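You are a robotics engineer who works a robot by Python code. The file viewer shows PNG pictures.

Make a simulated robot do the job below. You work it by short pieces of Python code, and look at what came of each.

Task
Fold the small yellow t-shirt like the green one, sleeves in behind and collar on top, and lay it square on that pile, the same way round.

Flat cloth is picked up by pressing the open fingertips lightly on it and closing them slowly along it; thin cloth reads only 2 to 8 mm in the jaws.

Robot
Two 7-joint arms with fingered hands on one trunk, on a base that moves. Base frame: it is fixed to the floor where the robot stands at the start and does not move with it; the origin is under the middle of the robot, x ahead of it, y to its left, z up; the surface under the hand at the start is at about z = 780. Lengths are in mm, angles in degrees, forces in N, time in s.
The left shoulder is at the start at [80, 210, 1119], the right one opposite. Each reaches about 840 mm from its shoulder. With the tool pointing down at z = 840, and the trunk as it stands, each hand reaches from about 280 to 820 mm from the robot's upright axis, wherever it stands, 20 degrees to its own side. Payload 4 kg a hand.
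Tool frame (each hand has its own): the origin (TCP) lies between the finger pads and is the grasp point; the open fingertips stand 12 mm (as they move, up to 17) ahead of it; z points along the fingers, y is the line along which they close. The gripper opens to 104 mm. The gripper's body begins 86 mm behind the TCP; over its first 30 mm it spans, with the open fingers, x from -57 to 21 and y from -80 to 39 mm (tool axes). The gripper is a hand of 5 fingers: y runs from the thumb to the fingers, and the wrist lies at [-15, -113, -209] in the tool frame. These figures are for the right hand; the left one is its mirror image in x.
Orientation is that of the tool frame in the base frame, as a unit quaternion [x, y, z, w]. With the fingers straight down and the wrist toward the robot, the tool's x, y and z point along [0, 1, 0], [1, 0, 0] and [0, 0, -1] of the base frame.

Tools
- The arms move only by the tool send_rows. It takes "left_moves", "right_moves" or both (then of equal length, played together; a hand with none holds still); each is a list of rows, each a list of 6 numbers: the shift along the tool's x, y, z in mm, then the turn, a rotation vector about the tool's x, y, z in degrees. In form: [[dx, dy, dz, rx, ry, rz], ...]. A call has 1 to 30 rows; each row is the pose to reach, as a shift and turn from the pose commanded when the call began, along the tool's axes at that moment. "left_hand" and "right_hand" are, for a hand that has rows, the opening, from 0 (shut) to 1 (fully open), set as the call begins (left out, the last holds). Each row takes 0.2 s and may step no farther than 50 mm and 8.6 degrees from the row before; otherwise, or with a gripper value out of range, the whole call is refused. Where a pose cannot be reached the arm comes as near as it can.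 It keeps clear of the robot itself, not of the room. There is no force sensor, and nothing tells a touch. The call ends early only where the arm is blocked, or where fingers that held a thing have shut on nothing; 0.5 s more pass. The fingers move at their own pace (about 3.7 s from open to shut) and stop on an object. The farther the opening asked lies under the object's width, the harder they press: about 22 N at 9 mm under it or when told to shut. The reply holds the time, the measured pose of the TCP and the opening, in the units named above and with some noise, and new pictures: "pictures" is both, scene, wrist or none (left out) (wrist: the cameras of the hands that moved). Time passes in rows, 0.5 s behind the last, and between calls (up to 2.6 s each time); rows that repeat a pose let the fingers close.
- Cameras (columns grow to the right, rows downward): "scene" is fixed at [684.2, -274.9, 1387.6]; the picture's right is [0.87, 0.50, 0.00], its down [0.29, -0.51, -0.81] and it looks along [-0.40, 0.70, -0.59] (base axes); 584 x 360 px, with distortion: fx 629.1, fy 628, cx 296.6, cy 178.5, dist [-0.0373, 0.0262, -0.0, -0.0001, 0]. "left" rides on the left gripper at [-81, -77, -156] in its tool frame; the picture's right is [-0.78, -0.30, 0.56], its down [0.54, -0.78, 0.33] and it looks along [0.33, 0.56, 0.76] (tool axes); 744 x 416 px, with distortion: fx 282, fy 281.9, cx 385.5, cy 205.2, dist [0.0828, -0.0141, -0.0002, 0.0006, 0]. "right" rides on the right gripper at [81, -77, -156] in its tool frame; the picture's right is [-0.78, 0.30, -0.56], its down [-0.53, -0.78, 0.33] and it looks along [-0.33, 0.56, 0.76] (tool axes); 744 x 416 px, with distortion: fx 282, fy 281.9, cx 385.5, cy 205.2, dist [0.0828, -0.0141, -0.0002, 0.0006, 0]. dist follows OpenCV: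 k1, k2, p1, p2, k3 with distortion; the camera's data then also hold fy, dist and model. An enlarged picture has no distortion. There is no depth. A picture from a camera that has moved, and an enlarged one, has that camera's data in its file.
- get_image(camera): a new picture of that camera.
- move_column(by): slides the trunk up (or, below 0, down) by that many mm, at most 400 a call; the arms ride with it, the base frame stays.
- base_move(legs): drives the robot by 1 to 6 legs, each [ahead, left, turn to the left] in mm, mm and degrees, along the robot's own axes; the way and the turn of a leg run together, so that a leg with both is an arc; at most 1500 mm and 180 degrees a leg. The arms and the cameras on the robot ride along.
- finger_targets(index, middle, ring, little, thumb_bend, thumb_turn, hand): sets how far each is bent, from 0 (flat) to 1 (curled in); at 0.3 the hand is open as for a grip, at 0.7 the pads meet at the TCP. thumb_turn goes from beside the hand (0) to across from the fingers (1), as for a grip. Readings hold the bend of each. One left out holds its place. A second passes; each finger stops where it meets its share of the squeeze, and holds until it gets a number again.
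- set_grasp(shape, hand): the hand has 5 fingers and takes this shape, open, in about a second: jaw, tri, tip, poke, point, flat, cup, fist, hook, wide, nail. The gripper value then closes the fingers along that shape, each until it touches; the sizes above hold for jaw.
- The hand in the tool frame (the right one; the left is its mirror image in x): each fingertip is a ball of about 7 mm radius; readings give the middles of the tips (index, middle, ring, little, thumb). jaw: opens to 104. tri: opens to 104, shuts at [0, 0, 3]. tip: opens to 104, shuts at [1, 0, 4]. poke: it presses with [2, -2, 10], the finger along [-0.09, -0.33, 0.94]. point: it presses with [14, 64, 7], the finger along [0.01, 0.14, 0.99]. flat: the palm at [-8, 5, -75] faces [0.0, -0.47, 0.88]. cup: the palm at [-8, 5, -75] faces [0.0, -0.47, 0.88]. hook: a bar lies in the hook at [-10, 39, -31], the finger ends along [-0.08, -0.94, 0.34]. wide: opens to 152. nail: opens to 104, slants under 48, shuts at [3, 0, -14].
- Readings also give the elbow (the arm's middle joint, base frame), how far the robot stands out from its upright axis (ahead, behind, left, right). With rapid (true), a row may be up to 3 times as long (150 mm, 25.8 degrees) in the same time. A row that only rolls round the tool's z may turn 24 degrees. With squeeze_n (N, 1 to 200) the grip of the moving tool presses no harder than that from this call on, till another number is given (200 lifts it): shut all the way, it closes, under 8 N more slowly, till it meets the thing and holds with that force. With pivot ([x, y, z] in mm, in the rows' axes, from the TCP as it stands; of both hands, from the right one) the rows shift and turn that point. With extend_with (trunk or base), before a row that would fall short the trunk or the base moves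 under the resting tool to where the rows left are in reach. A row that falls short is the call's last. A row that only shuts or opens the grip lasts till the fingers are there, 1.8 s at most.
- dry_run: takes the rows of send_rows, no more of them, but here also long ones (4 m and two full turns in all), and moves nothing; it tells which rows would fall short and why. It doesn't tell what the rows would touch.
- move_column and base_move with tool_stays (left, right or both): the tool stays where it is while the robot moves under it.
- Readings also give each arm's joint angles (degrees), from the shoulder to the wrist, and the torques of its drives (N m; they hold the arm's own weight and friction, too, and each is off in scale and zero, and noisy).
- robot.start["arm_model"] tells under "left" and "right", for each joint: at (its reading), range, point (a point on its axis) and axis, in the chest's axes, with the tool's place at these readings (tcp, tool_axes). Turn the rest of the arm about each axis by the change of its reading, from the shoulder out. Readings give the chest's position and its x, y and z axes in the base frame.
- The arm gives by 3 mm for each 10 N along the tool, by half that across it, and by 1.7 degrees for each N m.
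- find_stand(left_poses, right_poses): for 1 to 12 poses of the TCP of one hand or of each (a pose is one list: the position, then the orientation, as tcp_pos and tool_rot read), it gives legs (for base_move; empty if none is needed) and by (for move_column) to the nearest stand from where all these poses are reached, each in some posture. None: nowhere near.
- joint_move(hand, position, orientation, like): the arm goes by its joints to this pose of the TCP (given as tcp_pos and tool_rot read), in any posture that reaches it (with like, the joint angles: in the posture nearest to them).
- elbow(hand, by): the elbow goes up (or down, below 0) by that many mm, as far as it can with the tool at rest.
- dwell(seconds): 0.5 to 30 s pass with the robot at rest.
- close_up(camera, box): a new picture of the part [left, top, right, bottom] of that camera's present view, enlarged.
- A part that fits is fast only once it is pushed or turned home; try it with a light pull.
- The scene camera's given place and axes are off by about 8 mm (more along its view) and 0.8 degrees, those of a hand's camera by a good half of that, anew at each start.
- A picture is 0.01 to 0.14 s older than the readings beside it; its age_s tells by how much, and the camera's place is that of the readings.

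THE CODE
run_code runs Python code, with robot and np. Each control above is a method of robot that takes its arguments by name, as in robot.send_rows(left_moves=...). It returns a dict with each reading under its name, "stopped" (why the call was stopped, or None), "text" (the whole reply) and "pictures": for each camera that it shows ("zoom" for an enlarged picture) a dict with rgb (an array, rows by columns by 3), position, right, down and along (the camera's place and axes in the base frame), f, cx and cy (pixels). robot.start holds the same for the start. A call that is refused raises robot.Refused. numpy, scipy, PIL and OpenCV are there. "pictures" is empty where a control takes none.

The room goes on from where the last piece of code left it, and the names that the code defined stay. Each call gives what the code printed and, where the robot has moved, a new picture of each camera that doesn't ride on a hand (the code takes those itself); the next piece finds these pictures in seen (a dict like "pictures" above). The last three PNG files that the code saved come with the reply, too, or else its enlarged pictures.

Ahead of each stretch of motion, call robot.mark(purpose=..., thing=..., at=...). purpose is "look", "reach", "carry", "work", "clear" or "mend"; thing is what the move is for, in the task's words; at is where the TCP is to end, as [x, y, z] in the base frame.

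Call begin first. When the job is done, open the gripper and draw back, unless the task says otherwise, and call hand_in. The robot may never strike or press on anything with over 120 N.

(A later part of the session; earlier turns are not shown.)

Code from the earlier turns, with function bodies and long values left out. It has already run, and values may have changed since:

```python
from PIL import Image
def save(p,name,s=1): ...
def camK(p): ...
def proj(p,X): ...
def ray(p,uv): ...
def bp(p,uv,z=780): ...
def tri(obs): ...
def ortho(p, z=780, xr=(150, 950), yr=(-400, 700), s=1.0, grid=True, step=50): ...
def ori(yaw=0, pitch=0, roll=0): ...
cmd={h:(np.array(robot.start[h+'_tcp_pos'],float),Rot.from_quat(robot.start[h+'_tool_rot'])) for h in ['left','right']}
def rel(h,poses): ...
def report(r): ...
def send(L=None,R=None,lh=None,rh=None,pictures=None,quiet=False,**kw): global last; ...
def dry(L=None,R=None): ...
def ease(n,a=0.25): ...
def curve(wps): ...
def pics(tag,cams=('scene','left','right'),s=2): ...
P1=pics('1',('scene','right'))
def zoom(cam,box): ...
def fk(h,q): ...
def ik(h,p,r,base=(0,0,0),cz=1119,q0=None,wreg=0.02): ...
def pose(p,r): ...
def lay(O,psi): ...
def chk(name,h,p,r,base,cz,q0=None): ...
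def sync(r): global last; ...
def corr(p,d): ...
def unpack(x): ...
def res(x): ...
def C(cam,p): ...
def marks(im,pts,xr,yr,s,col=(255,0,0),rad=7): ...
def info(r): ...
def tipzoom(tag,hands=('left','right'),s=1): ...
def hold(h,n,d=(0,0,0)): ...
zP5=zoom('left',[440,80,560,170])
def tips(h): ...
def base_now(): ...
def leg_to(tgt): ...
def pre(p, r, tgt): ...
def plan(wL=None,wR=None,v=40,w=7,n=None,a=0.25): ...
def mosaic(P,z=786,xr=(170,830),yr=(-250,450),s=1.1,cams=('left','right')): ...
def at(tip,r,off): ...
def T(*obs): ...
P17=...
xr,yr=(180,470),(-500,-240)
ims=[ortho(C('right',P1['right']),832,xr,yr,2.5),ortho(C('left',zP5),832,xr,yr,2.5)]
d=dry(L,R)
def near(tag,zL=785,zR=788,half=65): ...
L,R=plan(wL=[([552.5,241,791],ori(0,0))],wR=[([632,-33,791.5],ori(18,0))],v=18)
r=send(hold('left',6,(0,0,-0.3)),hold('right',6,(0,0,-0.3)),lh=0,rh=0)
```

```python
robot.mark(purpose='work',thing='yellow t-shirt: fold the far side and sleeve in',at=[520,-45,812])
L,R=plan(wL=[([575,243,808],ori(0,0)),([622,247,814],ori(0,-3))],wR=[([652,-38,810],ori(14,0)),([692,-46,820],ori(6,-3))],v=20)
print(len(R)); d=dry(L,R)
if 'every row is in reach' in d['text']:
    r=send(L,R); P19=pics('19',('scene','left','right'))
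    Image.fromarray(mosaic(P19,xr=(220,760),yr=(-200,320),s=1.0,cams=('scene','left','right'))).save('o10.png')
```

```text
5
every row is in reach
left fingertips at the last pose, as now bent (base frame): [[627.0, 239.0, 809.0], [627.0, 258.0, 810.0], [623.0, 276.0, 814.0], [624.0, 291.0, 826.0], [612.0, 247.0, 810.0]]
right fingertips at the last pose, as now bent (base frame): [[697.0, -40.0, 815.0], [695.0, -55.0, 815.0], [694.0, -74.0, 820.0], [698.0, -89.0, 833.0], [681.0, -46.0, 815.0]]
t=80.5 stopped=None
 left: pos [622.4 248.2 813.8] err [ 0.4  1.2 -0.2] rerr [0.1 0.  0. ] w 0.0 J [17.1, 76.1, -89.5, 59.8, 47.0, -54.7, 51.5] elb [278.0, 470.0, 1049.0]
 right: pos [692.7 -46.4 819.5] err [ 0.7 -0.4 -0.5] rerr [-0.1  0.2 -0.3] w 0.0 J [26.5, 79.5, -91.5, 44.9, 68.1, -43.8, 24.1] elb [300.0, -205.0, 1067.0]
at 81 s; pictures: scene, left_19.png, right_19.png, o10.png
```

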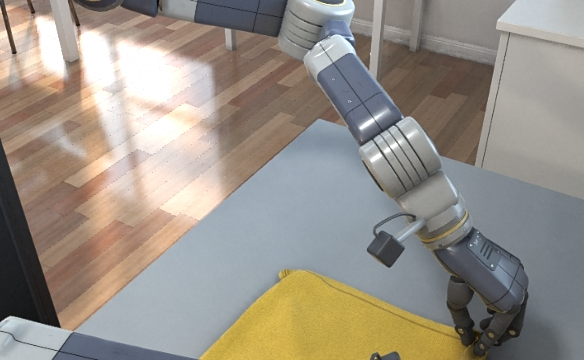

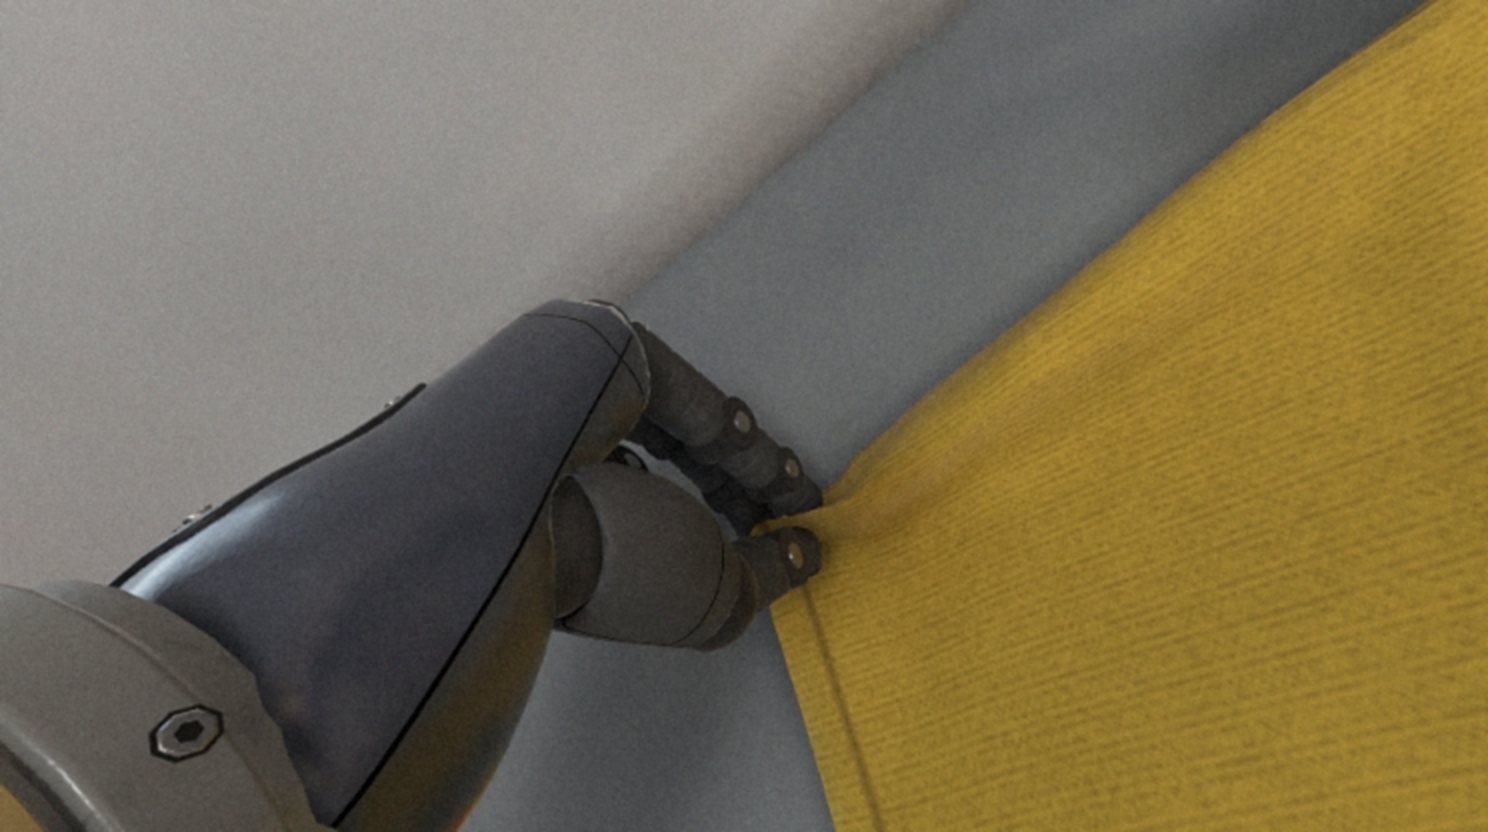

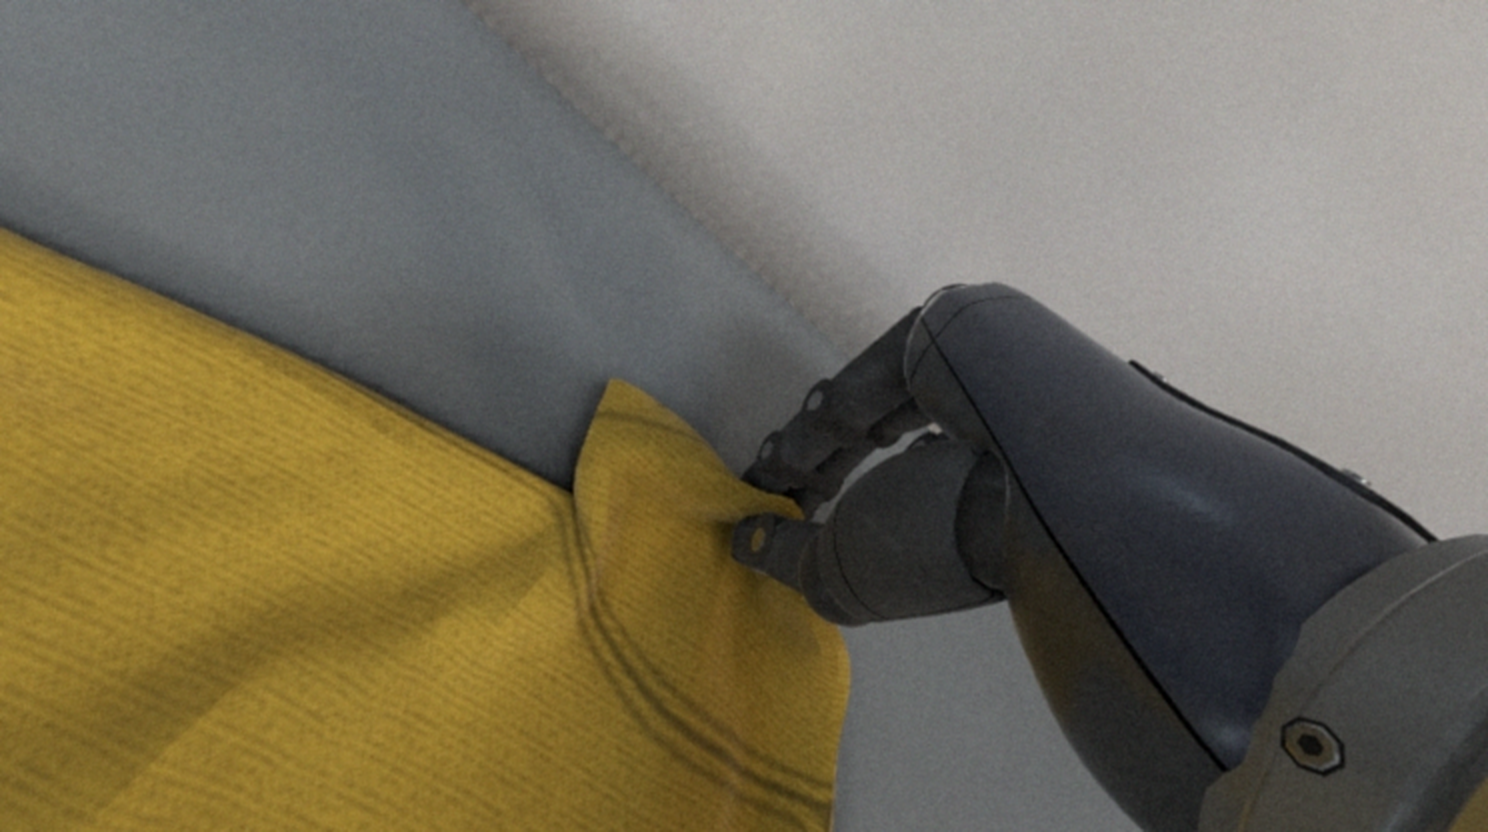

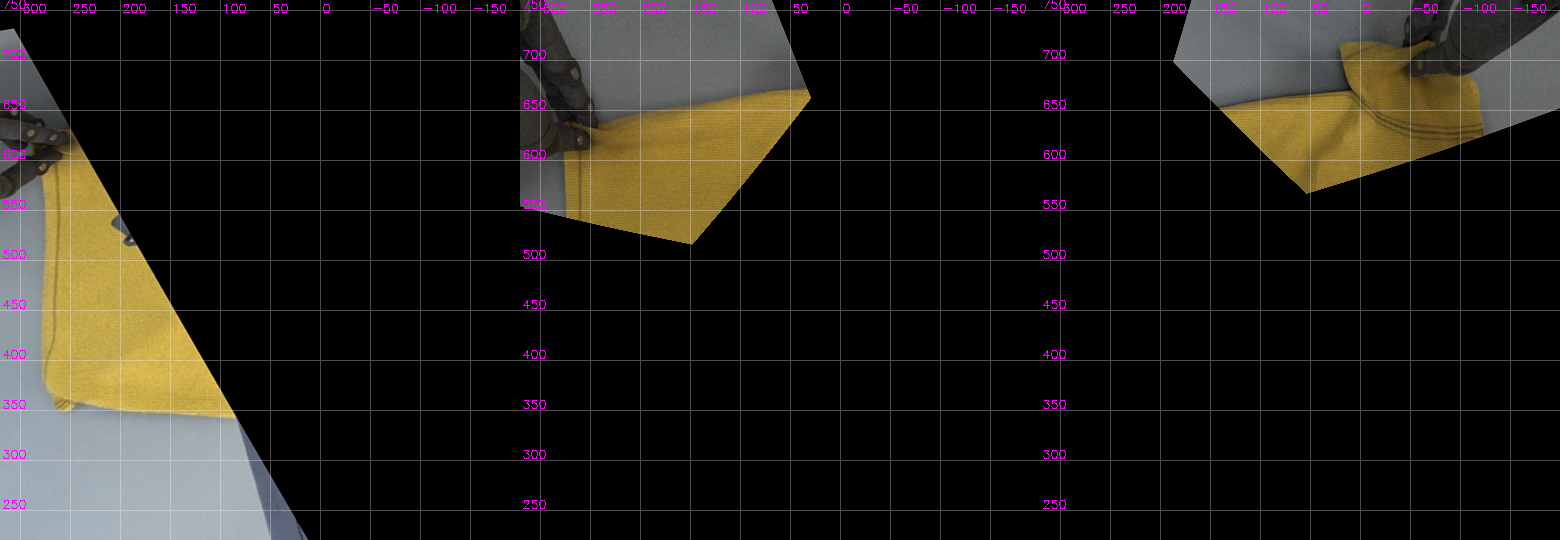

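```python
L,R=plan(wL=[([608,247,825],ori(0,-10)),([591,247,828],ori(0,-20)),([578,247,821],ori(0,-28)),([569,247,810],ori(0,-35))],
         wR=[([660,-46,854],ori(4,-8)),([602,-46,870],ori(2,-16)),([550,-46,846],ori(0,-24)),([523,-46,816],ori(0,-30))],v=24)
print(len(R)); d=dry(L,R)
if 'every row is in reach' in d['text']:
    r=send(L,R); P20=pics('20',('scene','left','right'))
    Image.fromarray(mosaic(P20,z=792,xr=(220,760),yr=(-200,320),s=1.0,cams=('scene','left','right'))).save('o10.png')
```

```text
11
every row is in reach
left fingertips at the last pose, as now bent (base frame): [[576.0, 239.0, 808.0], [575.0, 258.0, 809.0], [570.0, 276.0, 810.0], [565.0, 291.0, 821.0], [563.0, 247.0, 802.0]]
right fingertips at the last pose, as now bent (base frame): [[531.0, -41.0, 814.0], [528.0, -55.0, 812.0], [522.0, -74.0, 815.0], [519.0, -89.0, 828.0], [516.0, -46.0, 806.0]]
t=83.3 stopped=None
 left: pos [569.4 247.9 809.6] err [ 0.4  0.9 -0.4] rerr [-0.2  0.1  0.2] w 0.0 J [33.8, 58.1, -101.3, 87.3, -17.7, -55.2, 91.5] elb [205.0, 520.0, 964.0]
 right: pos [522.7 -46.8 815. ] err [-0.3 -0.8 -1. ] rerr [-0.3  0.2 -0.2] w 0.0 J [63.8, 59.7, -109.6, 105.2, -12.3, -52.8, 82.7] elb [150.0, -308.0, 974.0]
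at 83 s; pictures: scene, left_20.png, right_20.png, o10.png
```

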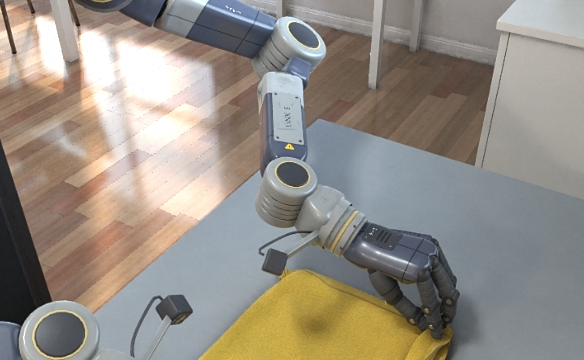

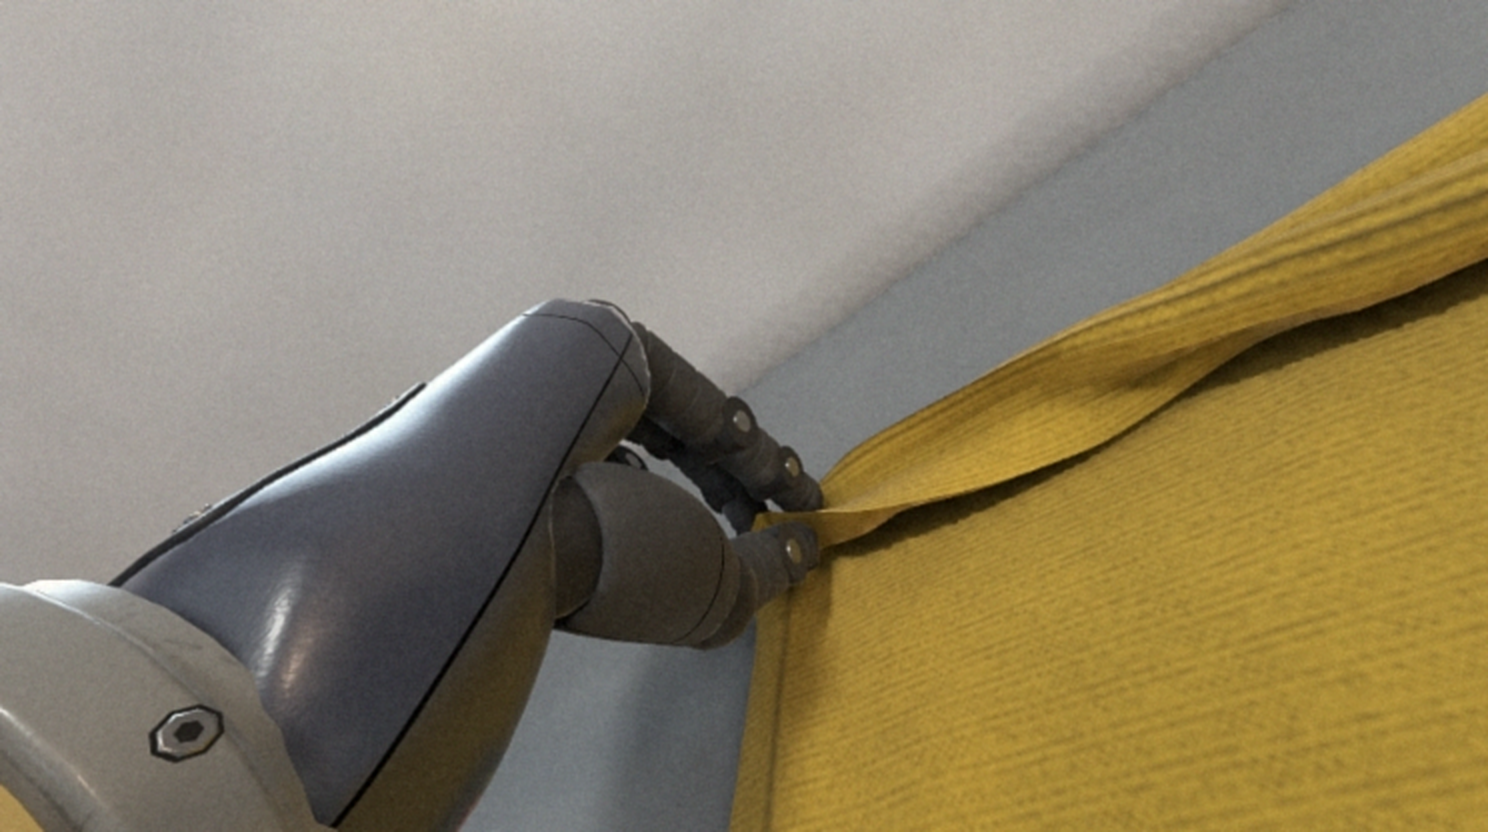

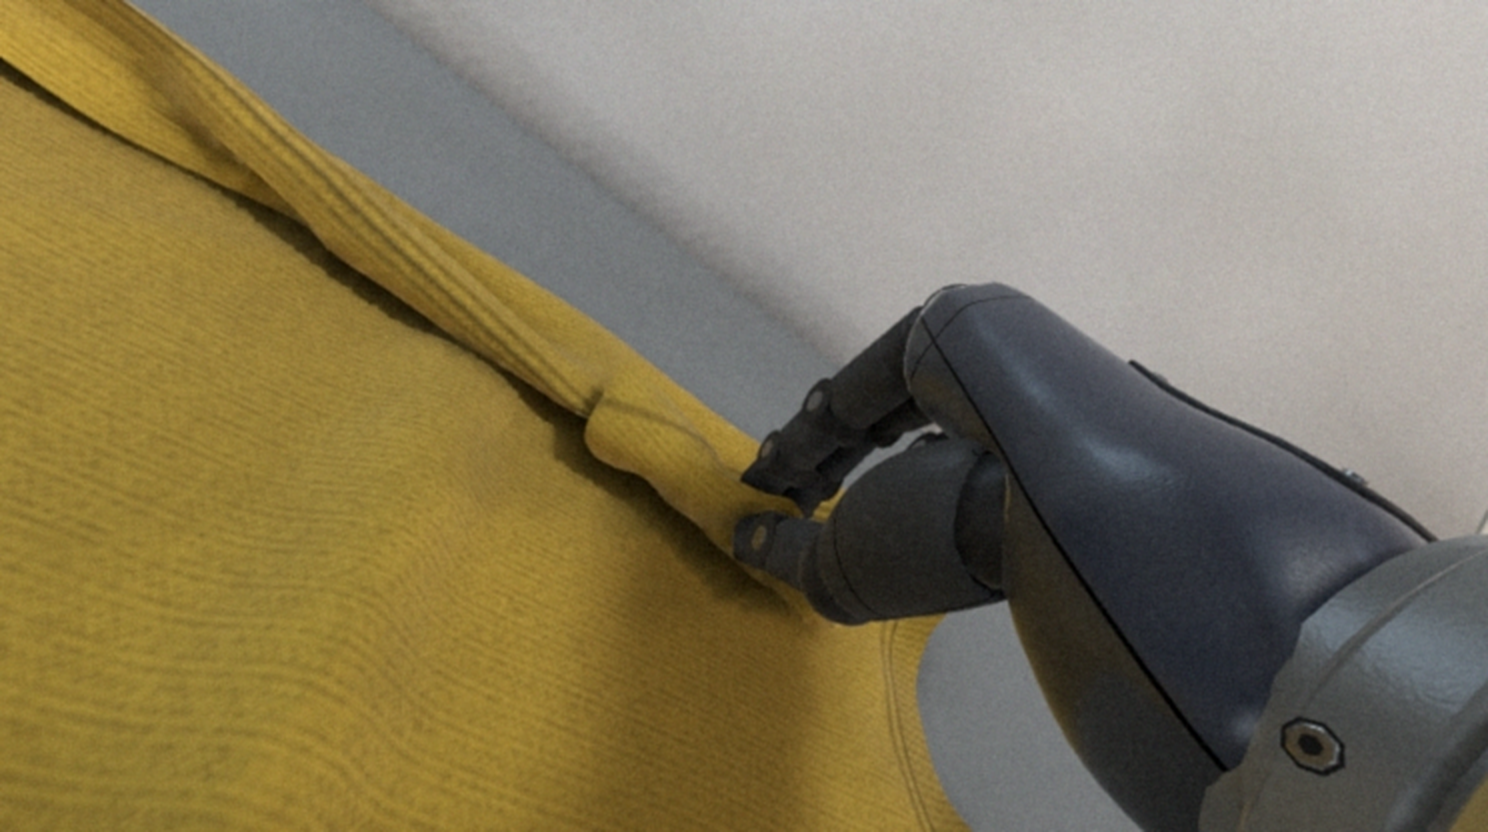

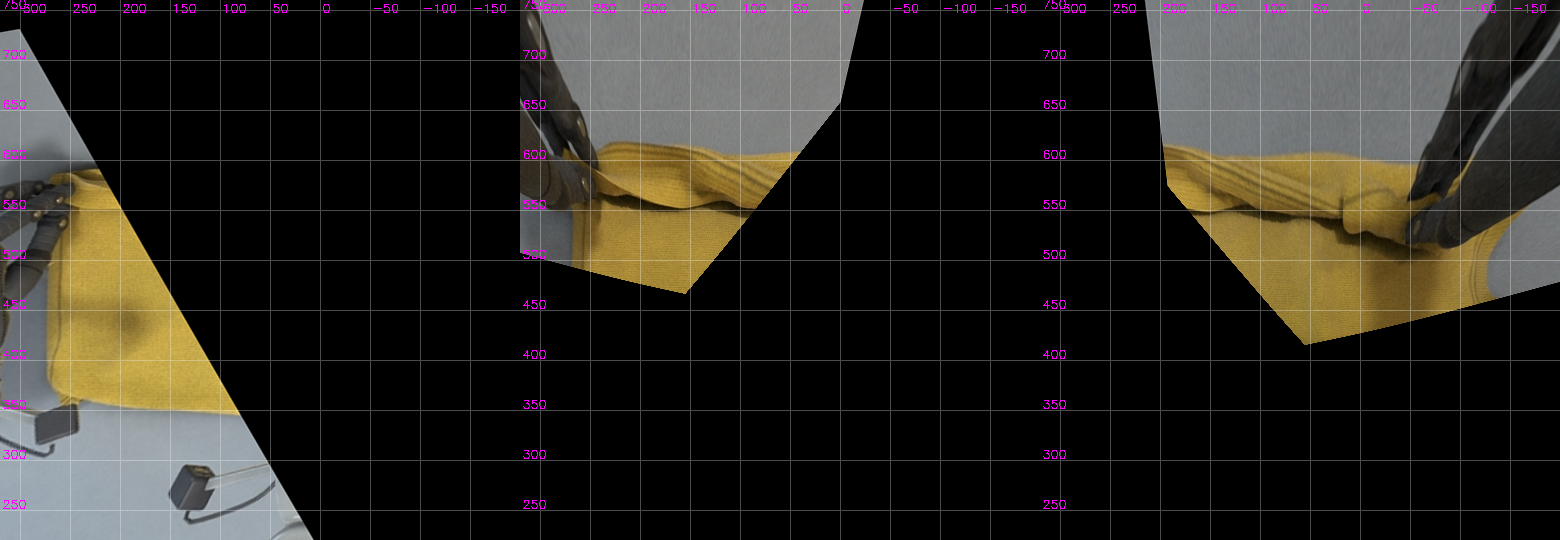

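```python
z1=zoom('right',[330,210,560,416]); save(z1,'z1.png',2)
Image.fromarray(ortho(C('right',P20['right']),785,(400,650),(-220,100),3.5,step=25)).save('o3.png')
z=zoom('scene',[330,250,500,360]); save(z,'z2.png',2)
```

```text
at 83 s; pictures: z1.png, o3.png, z2.png
```

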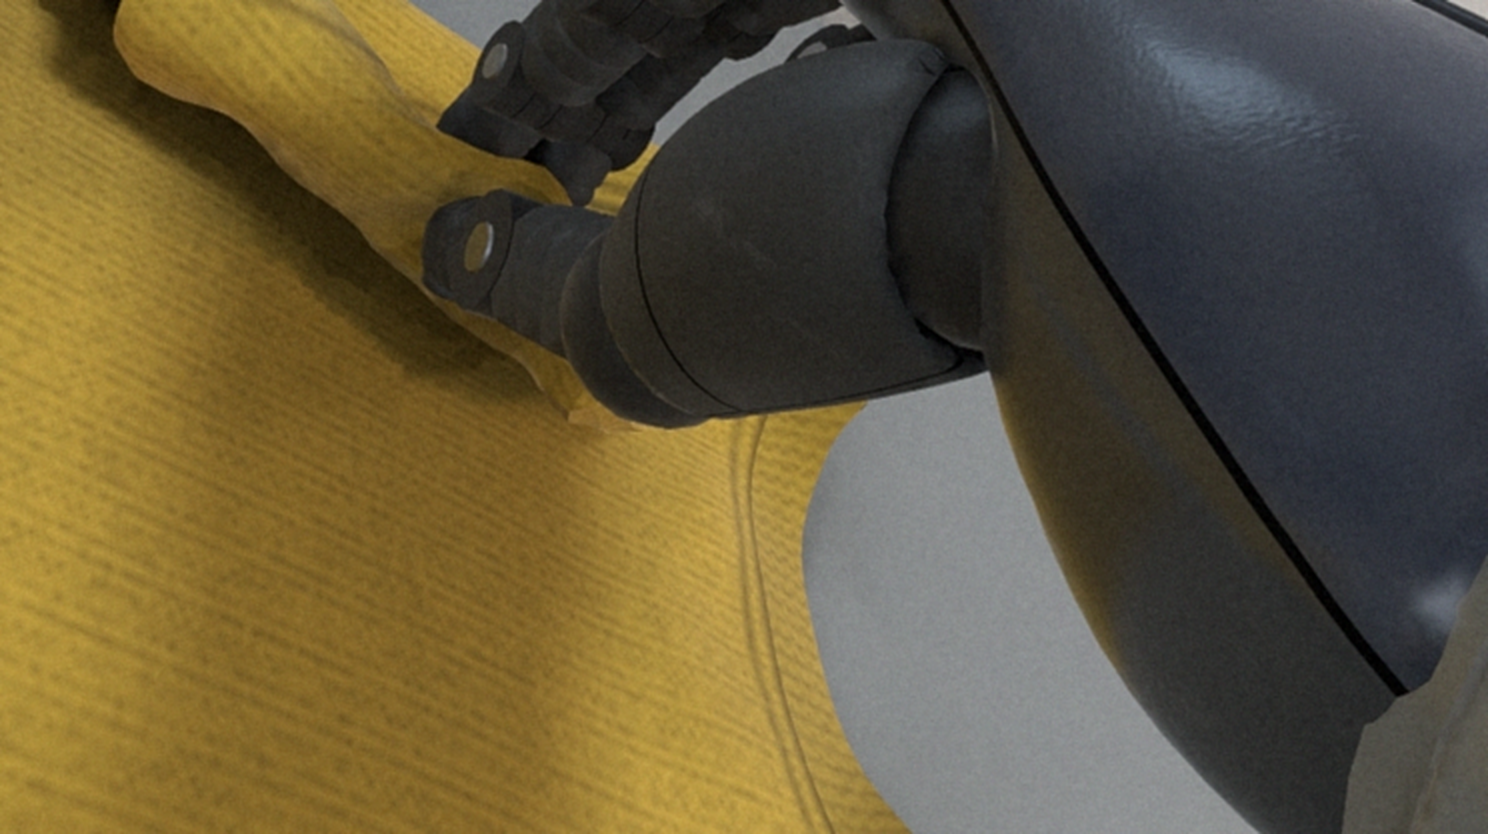

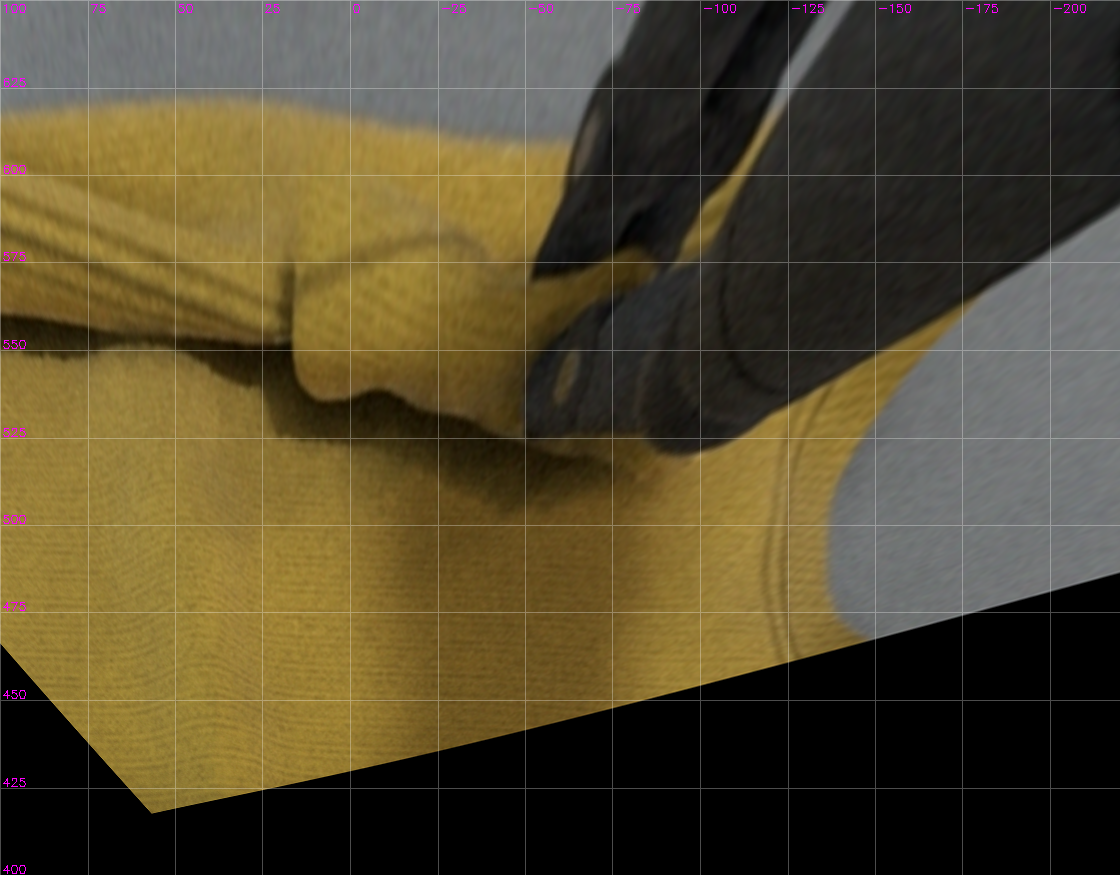

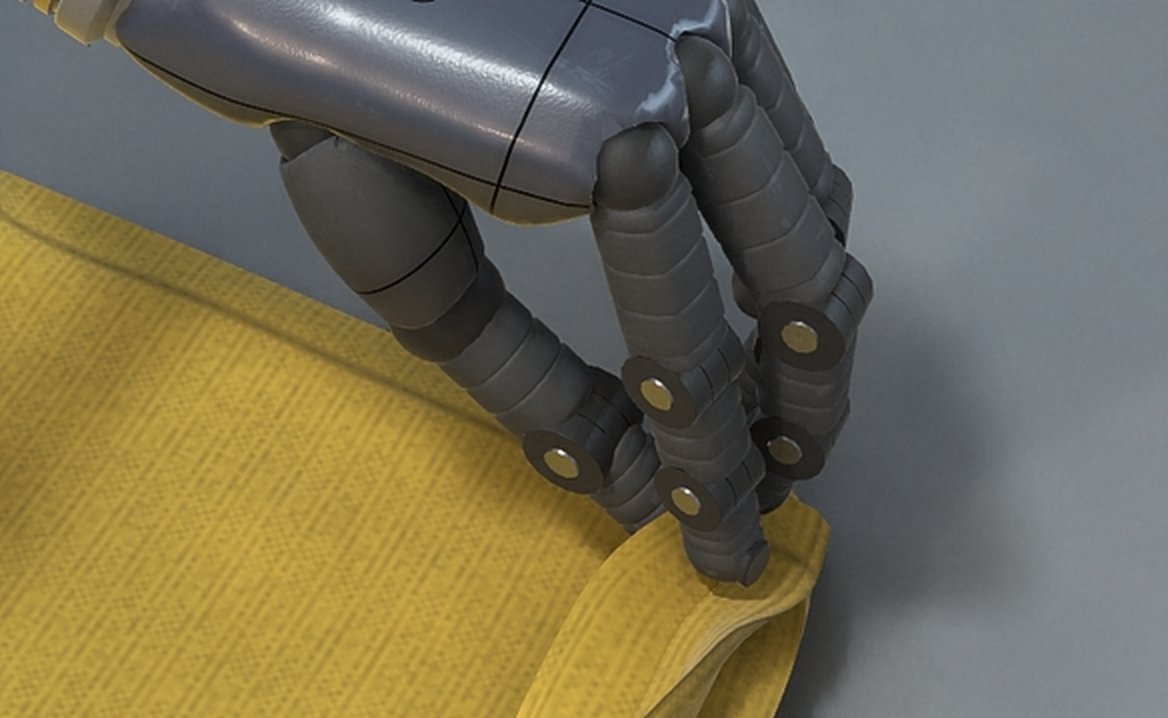

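```python
L,R=plan(wL=[([568,247,816],ori(0,-12))],wR=[([521,-46,820],ori(0,-10))],n=7)
d=dry(L,R)
if 'every row is in reach' in d['text']:
    r=send(L,R,lh=0.55,rh=0.55); P21=pics('21',('left','right'))
    z=zoom('scene',[330,250,500,360]); save(z,'z2.png',2)
```

```text
every row is in reach
left fingertips at the last pose, as now bent (base frame): [[575.0, 239.0, 812.0], [574.0, 258.0, 813.0], [569.0, 276.0, 816.0], [568.0, 291.0, 828.0], [561.0, 247.0, 811.0]]
right fingertips at the last pose, as now bent (base frame): [[528.0, -41.0, 816.0], [525.0, -55.0, 815.0], [520.0, -74.0, 819.0], [521.0, -89.0, 833.0], [512.0, -46.0, 814.0]]
t=85.0 stopped=None
 left: pos [568.6 248.2 815.8] err [ 0.6  1.2 -0.2] rerr [0.1 0.1 0. ] w 57.6 J [27.5, 72.2, -95.2, 82.1, 27.3, -57.8, 69.7] elb [248.0, 513.0, 1031.0]
 right: pos [521.5 -46.1 819.7] err [ 0.5 -0.1 -0.3] rerr [-0.1  0.1 -0.3] w 57.0 J [54.3, 74.5, -101.7, 100.6, 28.7, -57.7, 68.8] elb [205.0, -308.0, 1045.0]
at 85 s; pictures: scene, left_21.png, right_21.png, z2.png
```

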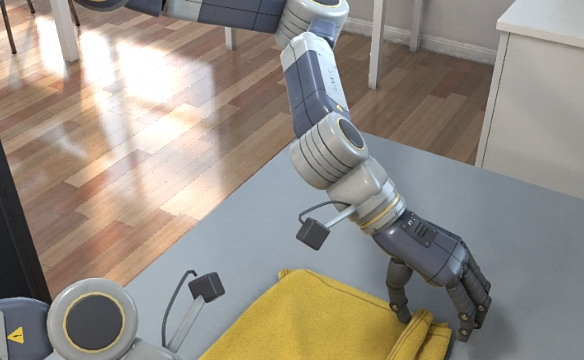

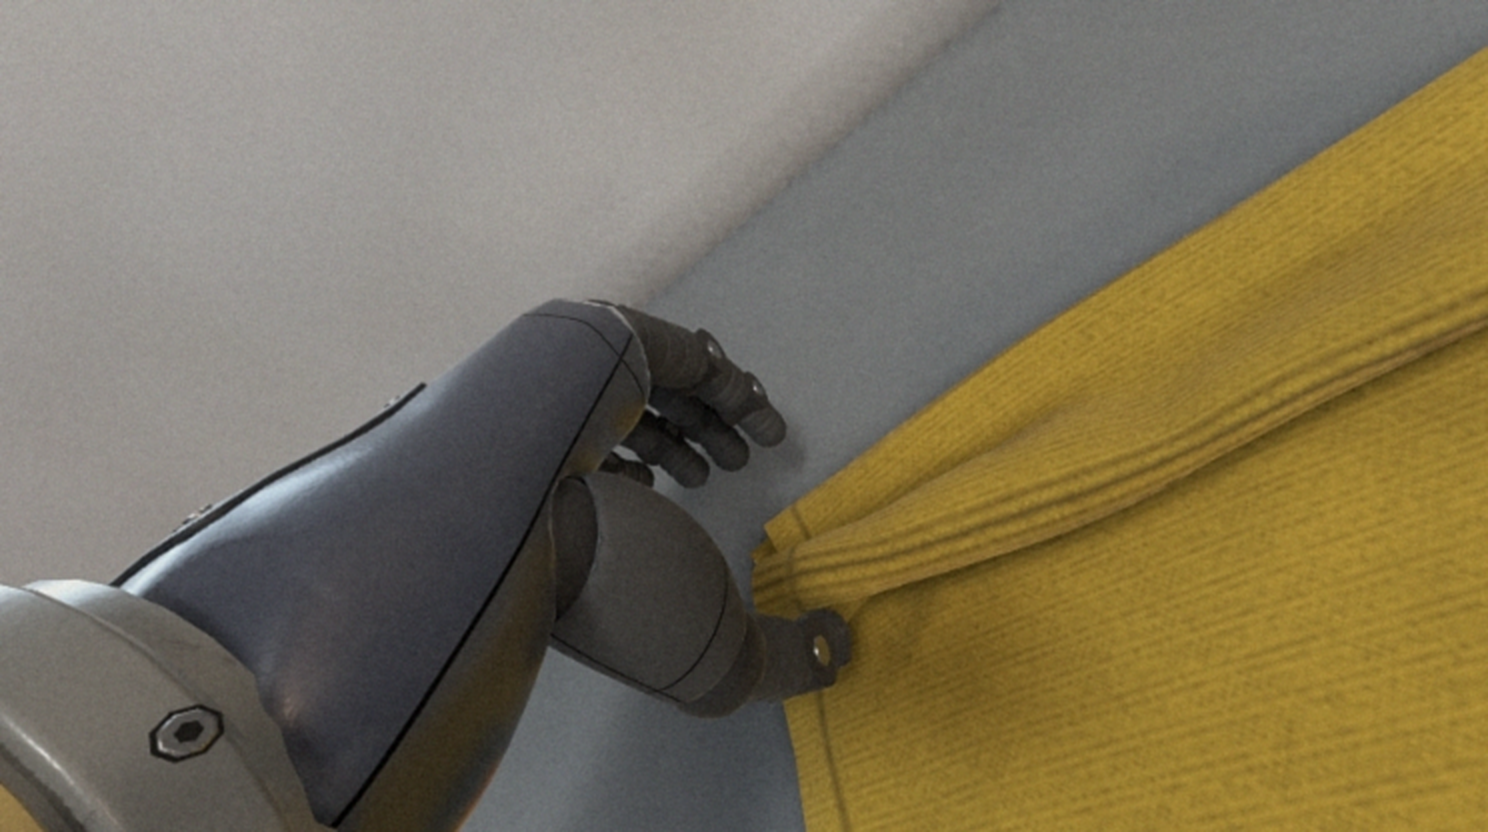

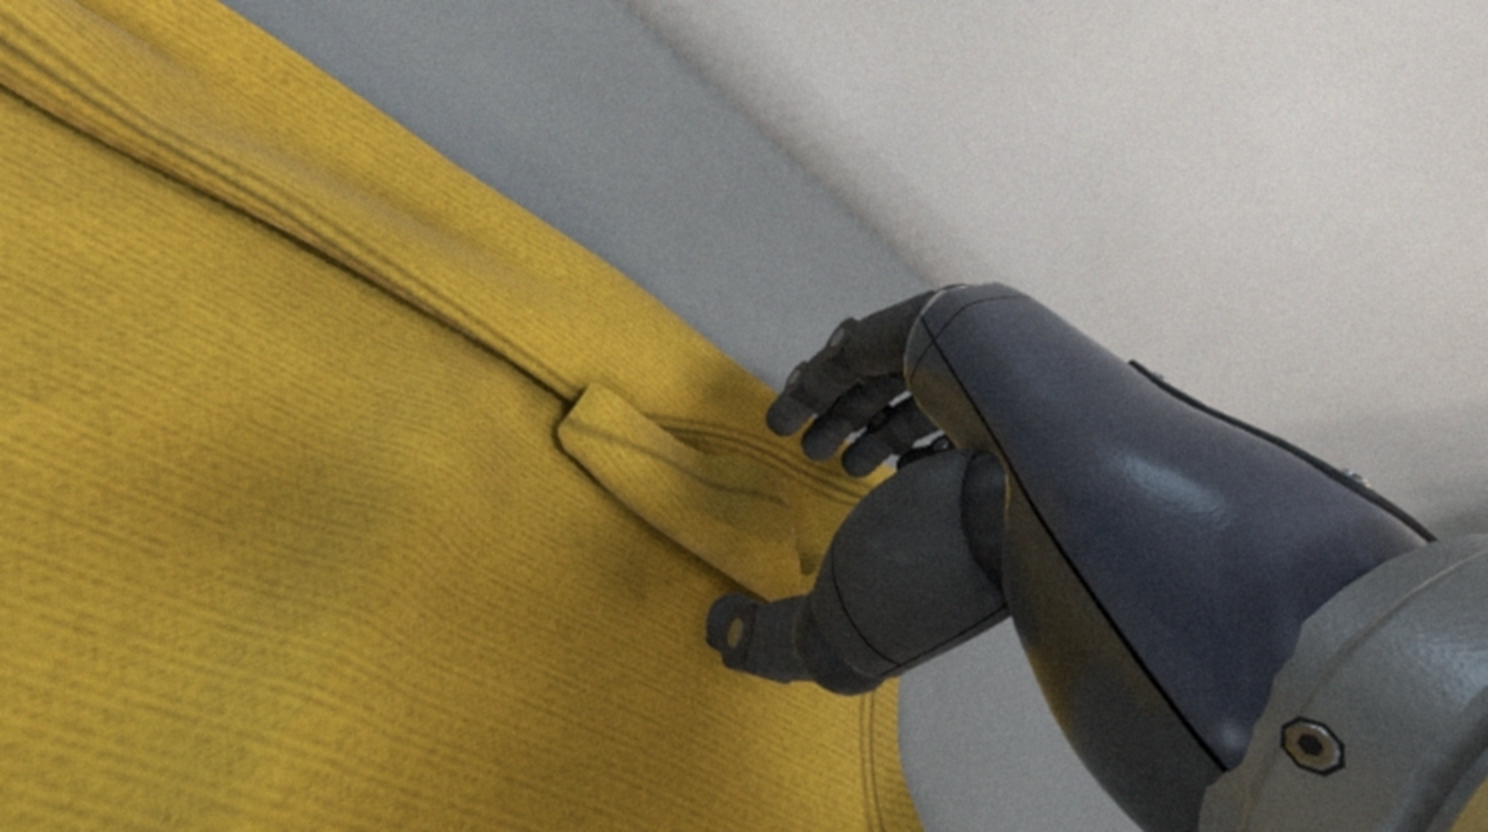

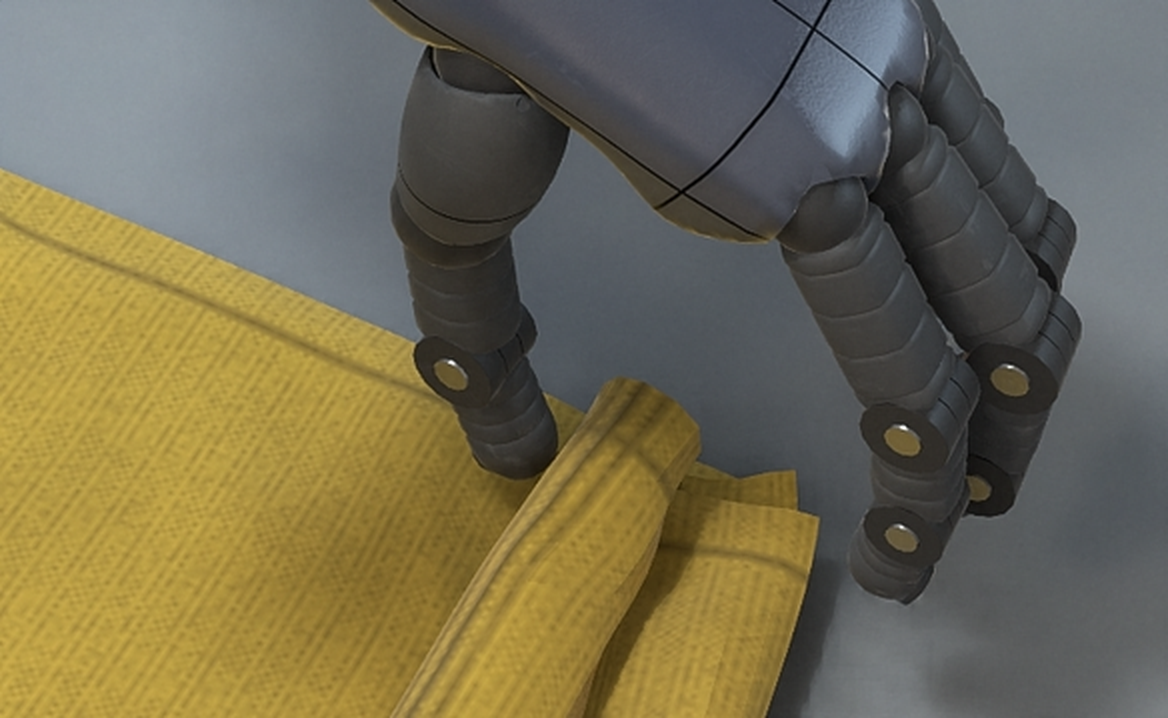

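```python
Z=near('21',802,802,75)
print(tips('left').round(0),tips('right').round(0))
```

```text
[[605. 243. 820.]
 [603. 259. 819.]
 [604. 276. 823.]
 [603. 291. 836.]
 [533. 249. 805.]] [[557. -41. 822.]
 [557. -57. 822.]
 [557. -74. 825.]
 [557. -89. 838.]
 [486. -46. 810.]]
at 85 s; pictures: near_21.png
```

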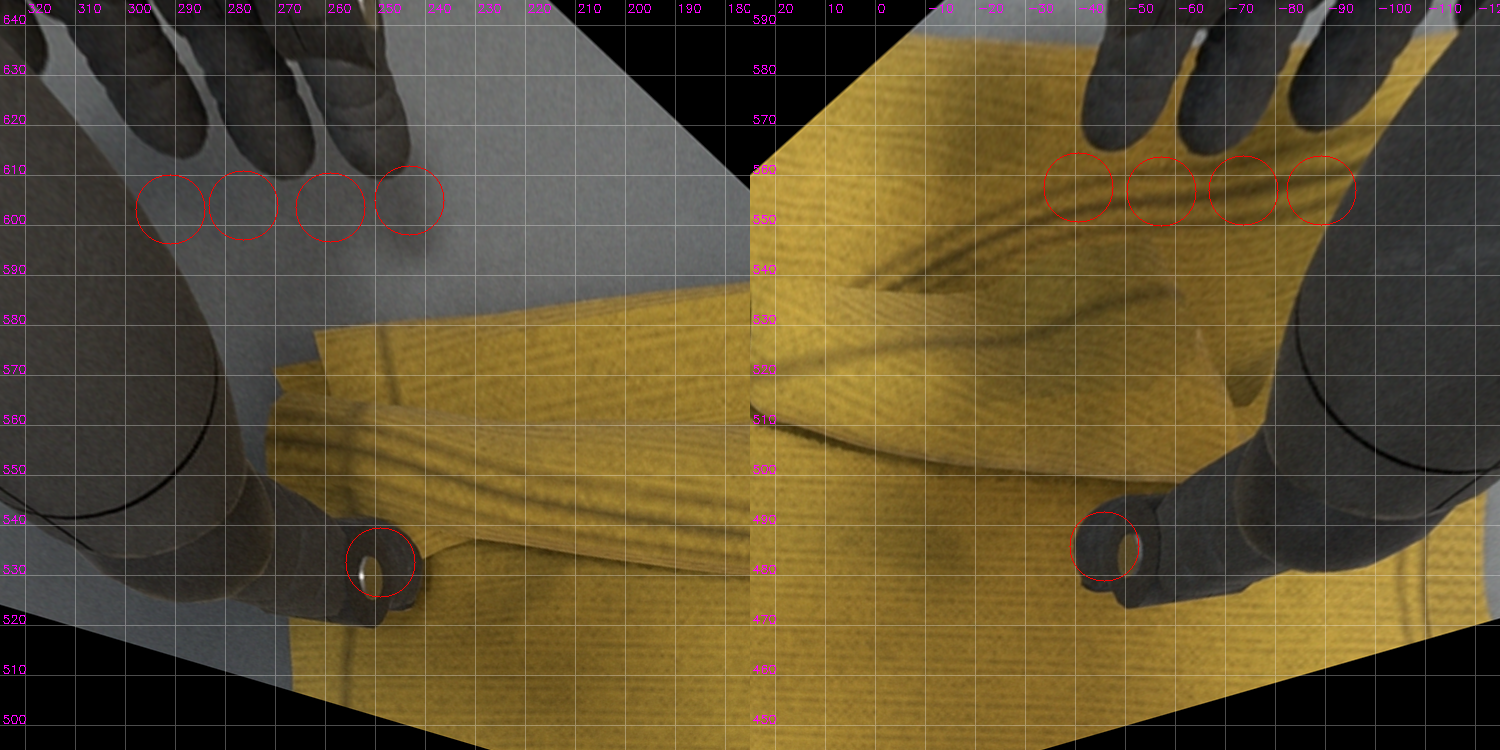

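```python
oL=[2,36,4]; oR=[-2,36,4]
wl=[at([584,248,809],ori(0,6),oL),at([562,248,807],ori(0,12),oL),at([540,248,806],ori(0,15),oL),at([520,248,802],ori(0,15),oL),at([495,248,803],ori(0,15),oL)]
wr=[at([554,-12,805],ori(0,12),oR),at([531,-10,804],ori(0,16),oR),at([506,-11,809],ori(0,16),oR),at([480,-13,804],ori(0,16),oR),at([452,-15,802],ori(0,16),oR)]
L,R=plan(wL=wl,wR=wr,v=18,w=8)
print(len(L)); d=dry(L,R)
if 'every row is in reach' in d['text']:
    r=send(L,R)
    robot.mark(purpose='reach',thing='yellow t-shirt: near sleeve and near hem corner',at=[300,-30,792])
    L,R=plan(wL=[([440,255,850],ori(0,12)),([372,275,950],ori(0,4))],wR=[([400,-22,850],ori(2,14)),([325,-85,960],ori(10,10))],v=44,w=8)
    d=dry(L,R)
    if 'every row is in reach' in d['text']:
        r=send(L,R,lh=0.38,rh=0.38); P22=pics('22',('scene','left','right'))
        Image.fromarray(mosaic(P22,z=790,xr=(200,660),yr=(-220,320),s=1.4)).save('o10.png')
```

```text
11
every row is in reach
left fingertips at the last pose, as now bent (base frame): [[496.0, 241.0, 803.0], [495.0, 258.0, 803.0], [497.0, 275.0, 807.0], [502.0, 290.0, 818.0], [425.0, 247.0, 823.0]]
right fingertips at the last pose, as now bent (base frame): [[452.0, -8.0, 801.0], [451.0, -25.0, 802.0], [453.0, -42.0, 804.0], [459.0, -57.0, 816.0], [382.0, -14.0, 822.0]]
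t=87.6 stopped=None
 left: pos [461.8 247.  815.5] err [ 0.5  1.  -0.7] rerr [0.  0.1 0. ] w 57.6 J [28.5, 77.0, -91.3, 87.1, 58.4, -75.9, 58.2] elb [250.0, 521.0, 1054.0]
 right: pos [419.1 -13.9 815. ] err [ 0.6 -0.9 -0.8] rerr [-0.3 -0.3 -0.2] w 57.0 J [49.0, 80.9, -98.7, 104.2, 59.7, -73.8, 63.7] elb [230.0, -296.0, 1077.0]
every row is in reach
left fingertips at the last pose, as now bent (base frame): [[408.0, 270.0, 943.0], [408.0, 287.0, 943.0], [409.0, 304.0, 947.0], [411.0, 319.0, 959.0], [336.0, 276.0, 949.0]]
right fingertips at the last pose, as now bent (base frame): [[358.0, -74.0, 949.0], [360.0, -90.0, 949.0], [365.0, -107.0, 952.0], [373.0, -121.0, 966.0], [289.0, -92.0, 963.0]]
t=89.4 stopped=None
 left: pos [372.3 276.3 949.4] err [ 0.3  1.3 -0.6] rerr [ 0.  -0.1  0. ] w 38.8 J [43.1, 89.1, -78.1, 119.2, 63.4, -90.0, 70.2] elb [205.0, 580.0, 1112.0]
 right: pos [325.3 -84.9 959.5] err [ 0.3  0.1 -0.5] rerr [ 0.  -0.1  0.1] w 40.2 J [78.6, 94.2, -73.6, 127.8, 84.7, -80.6, 44.2] elb [95.0, -365.0, 1137.0]
at 89 s; pictures: scene, left_22.png, right_22.png, o10.png
```

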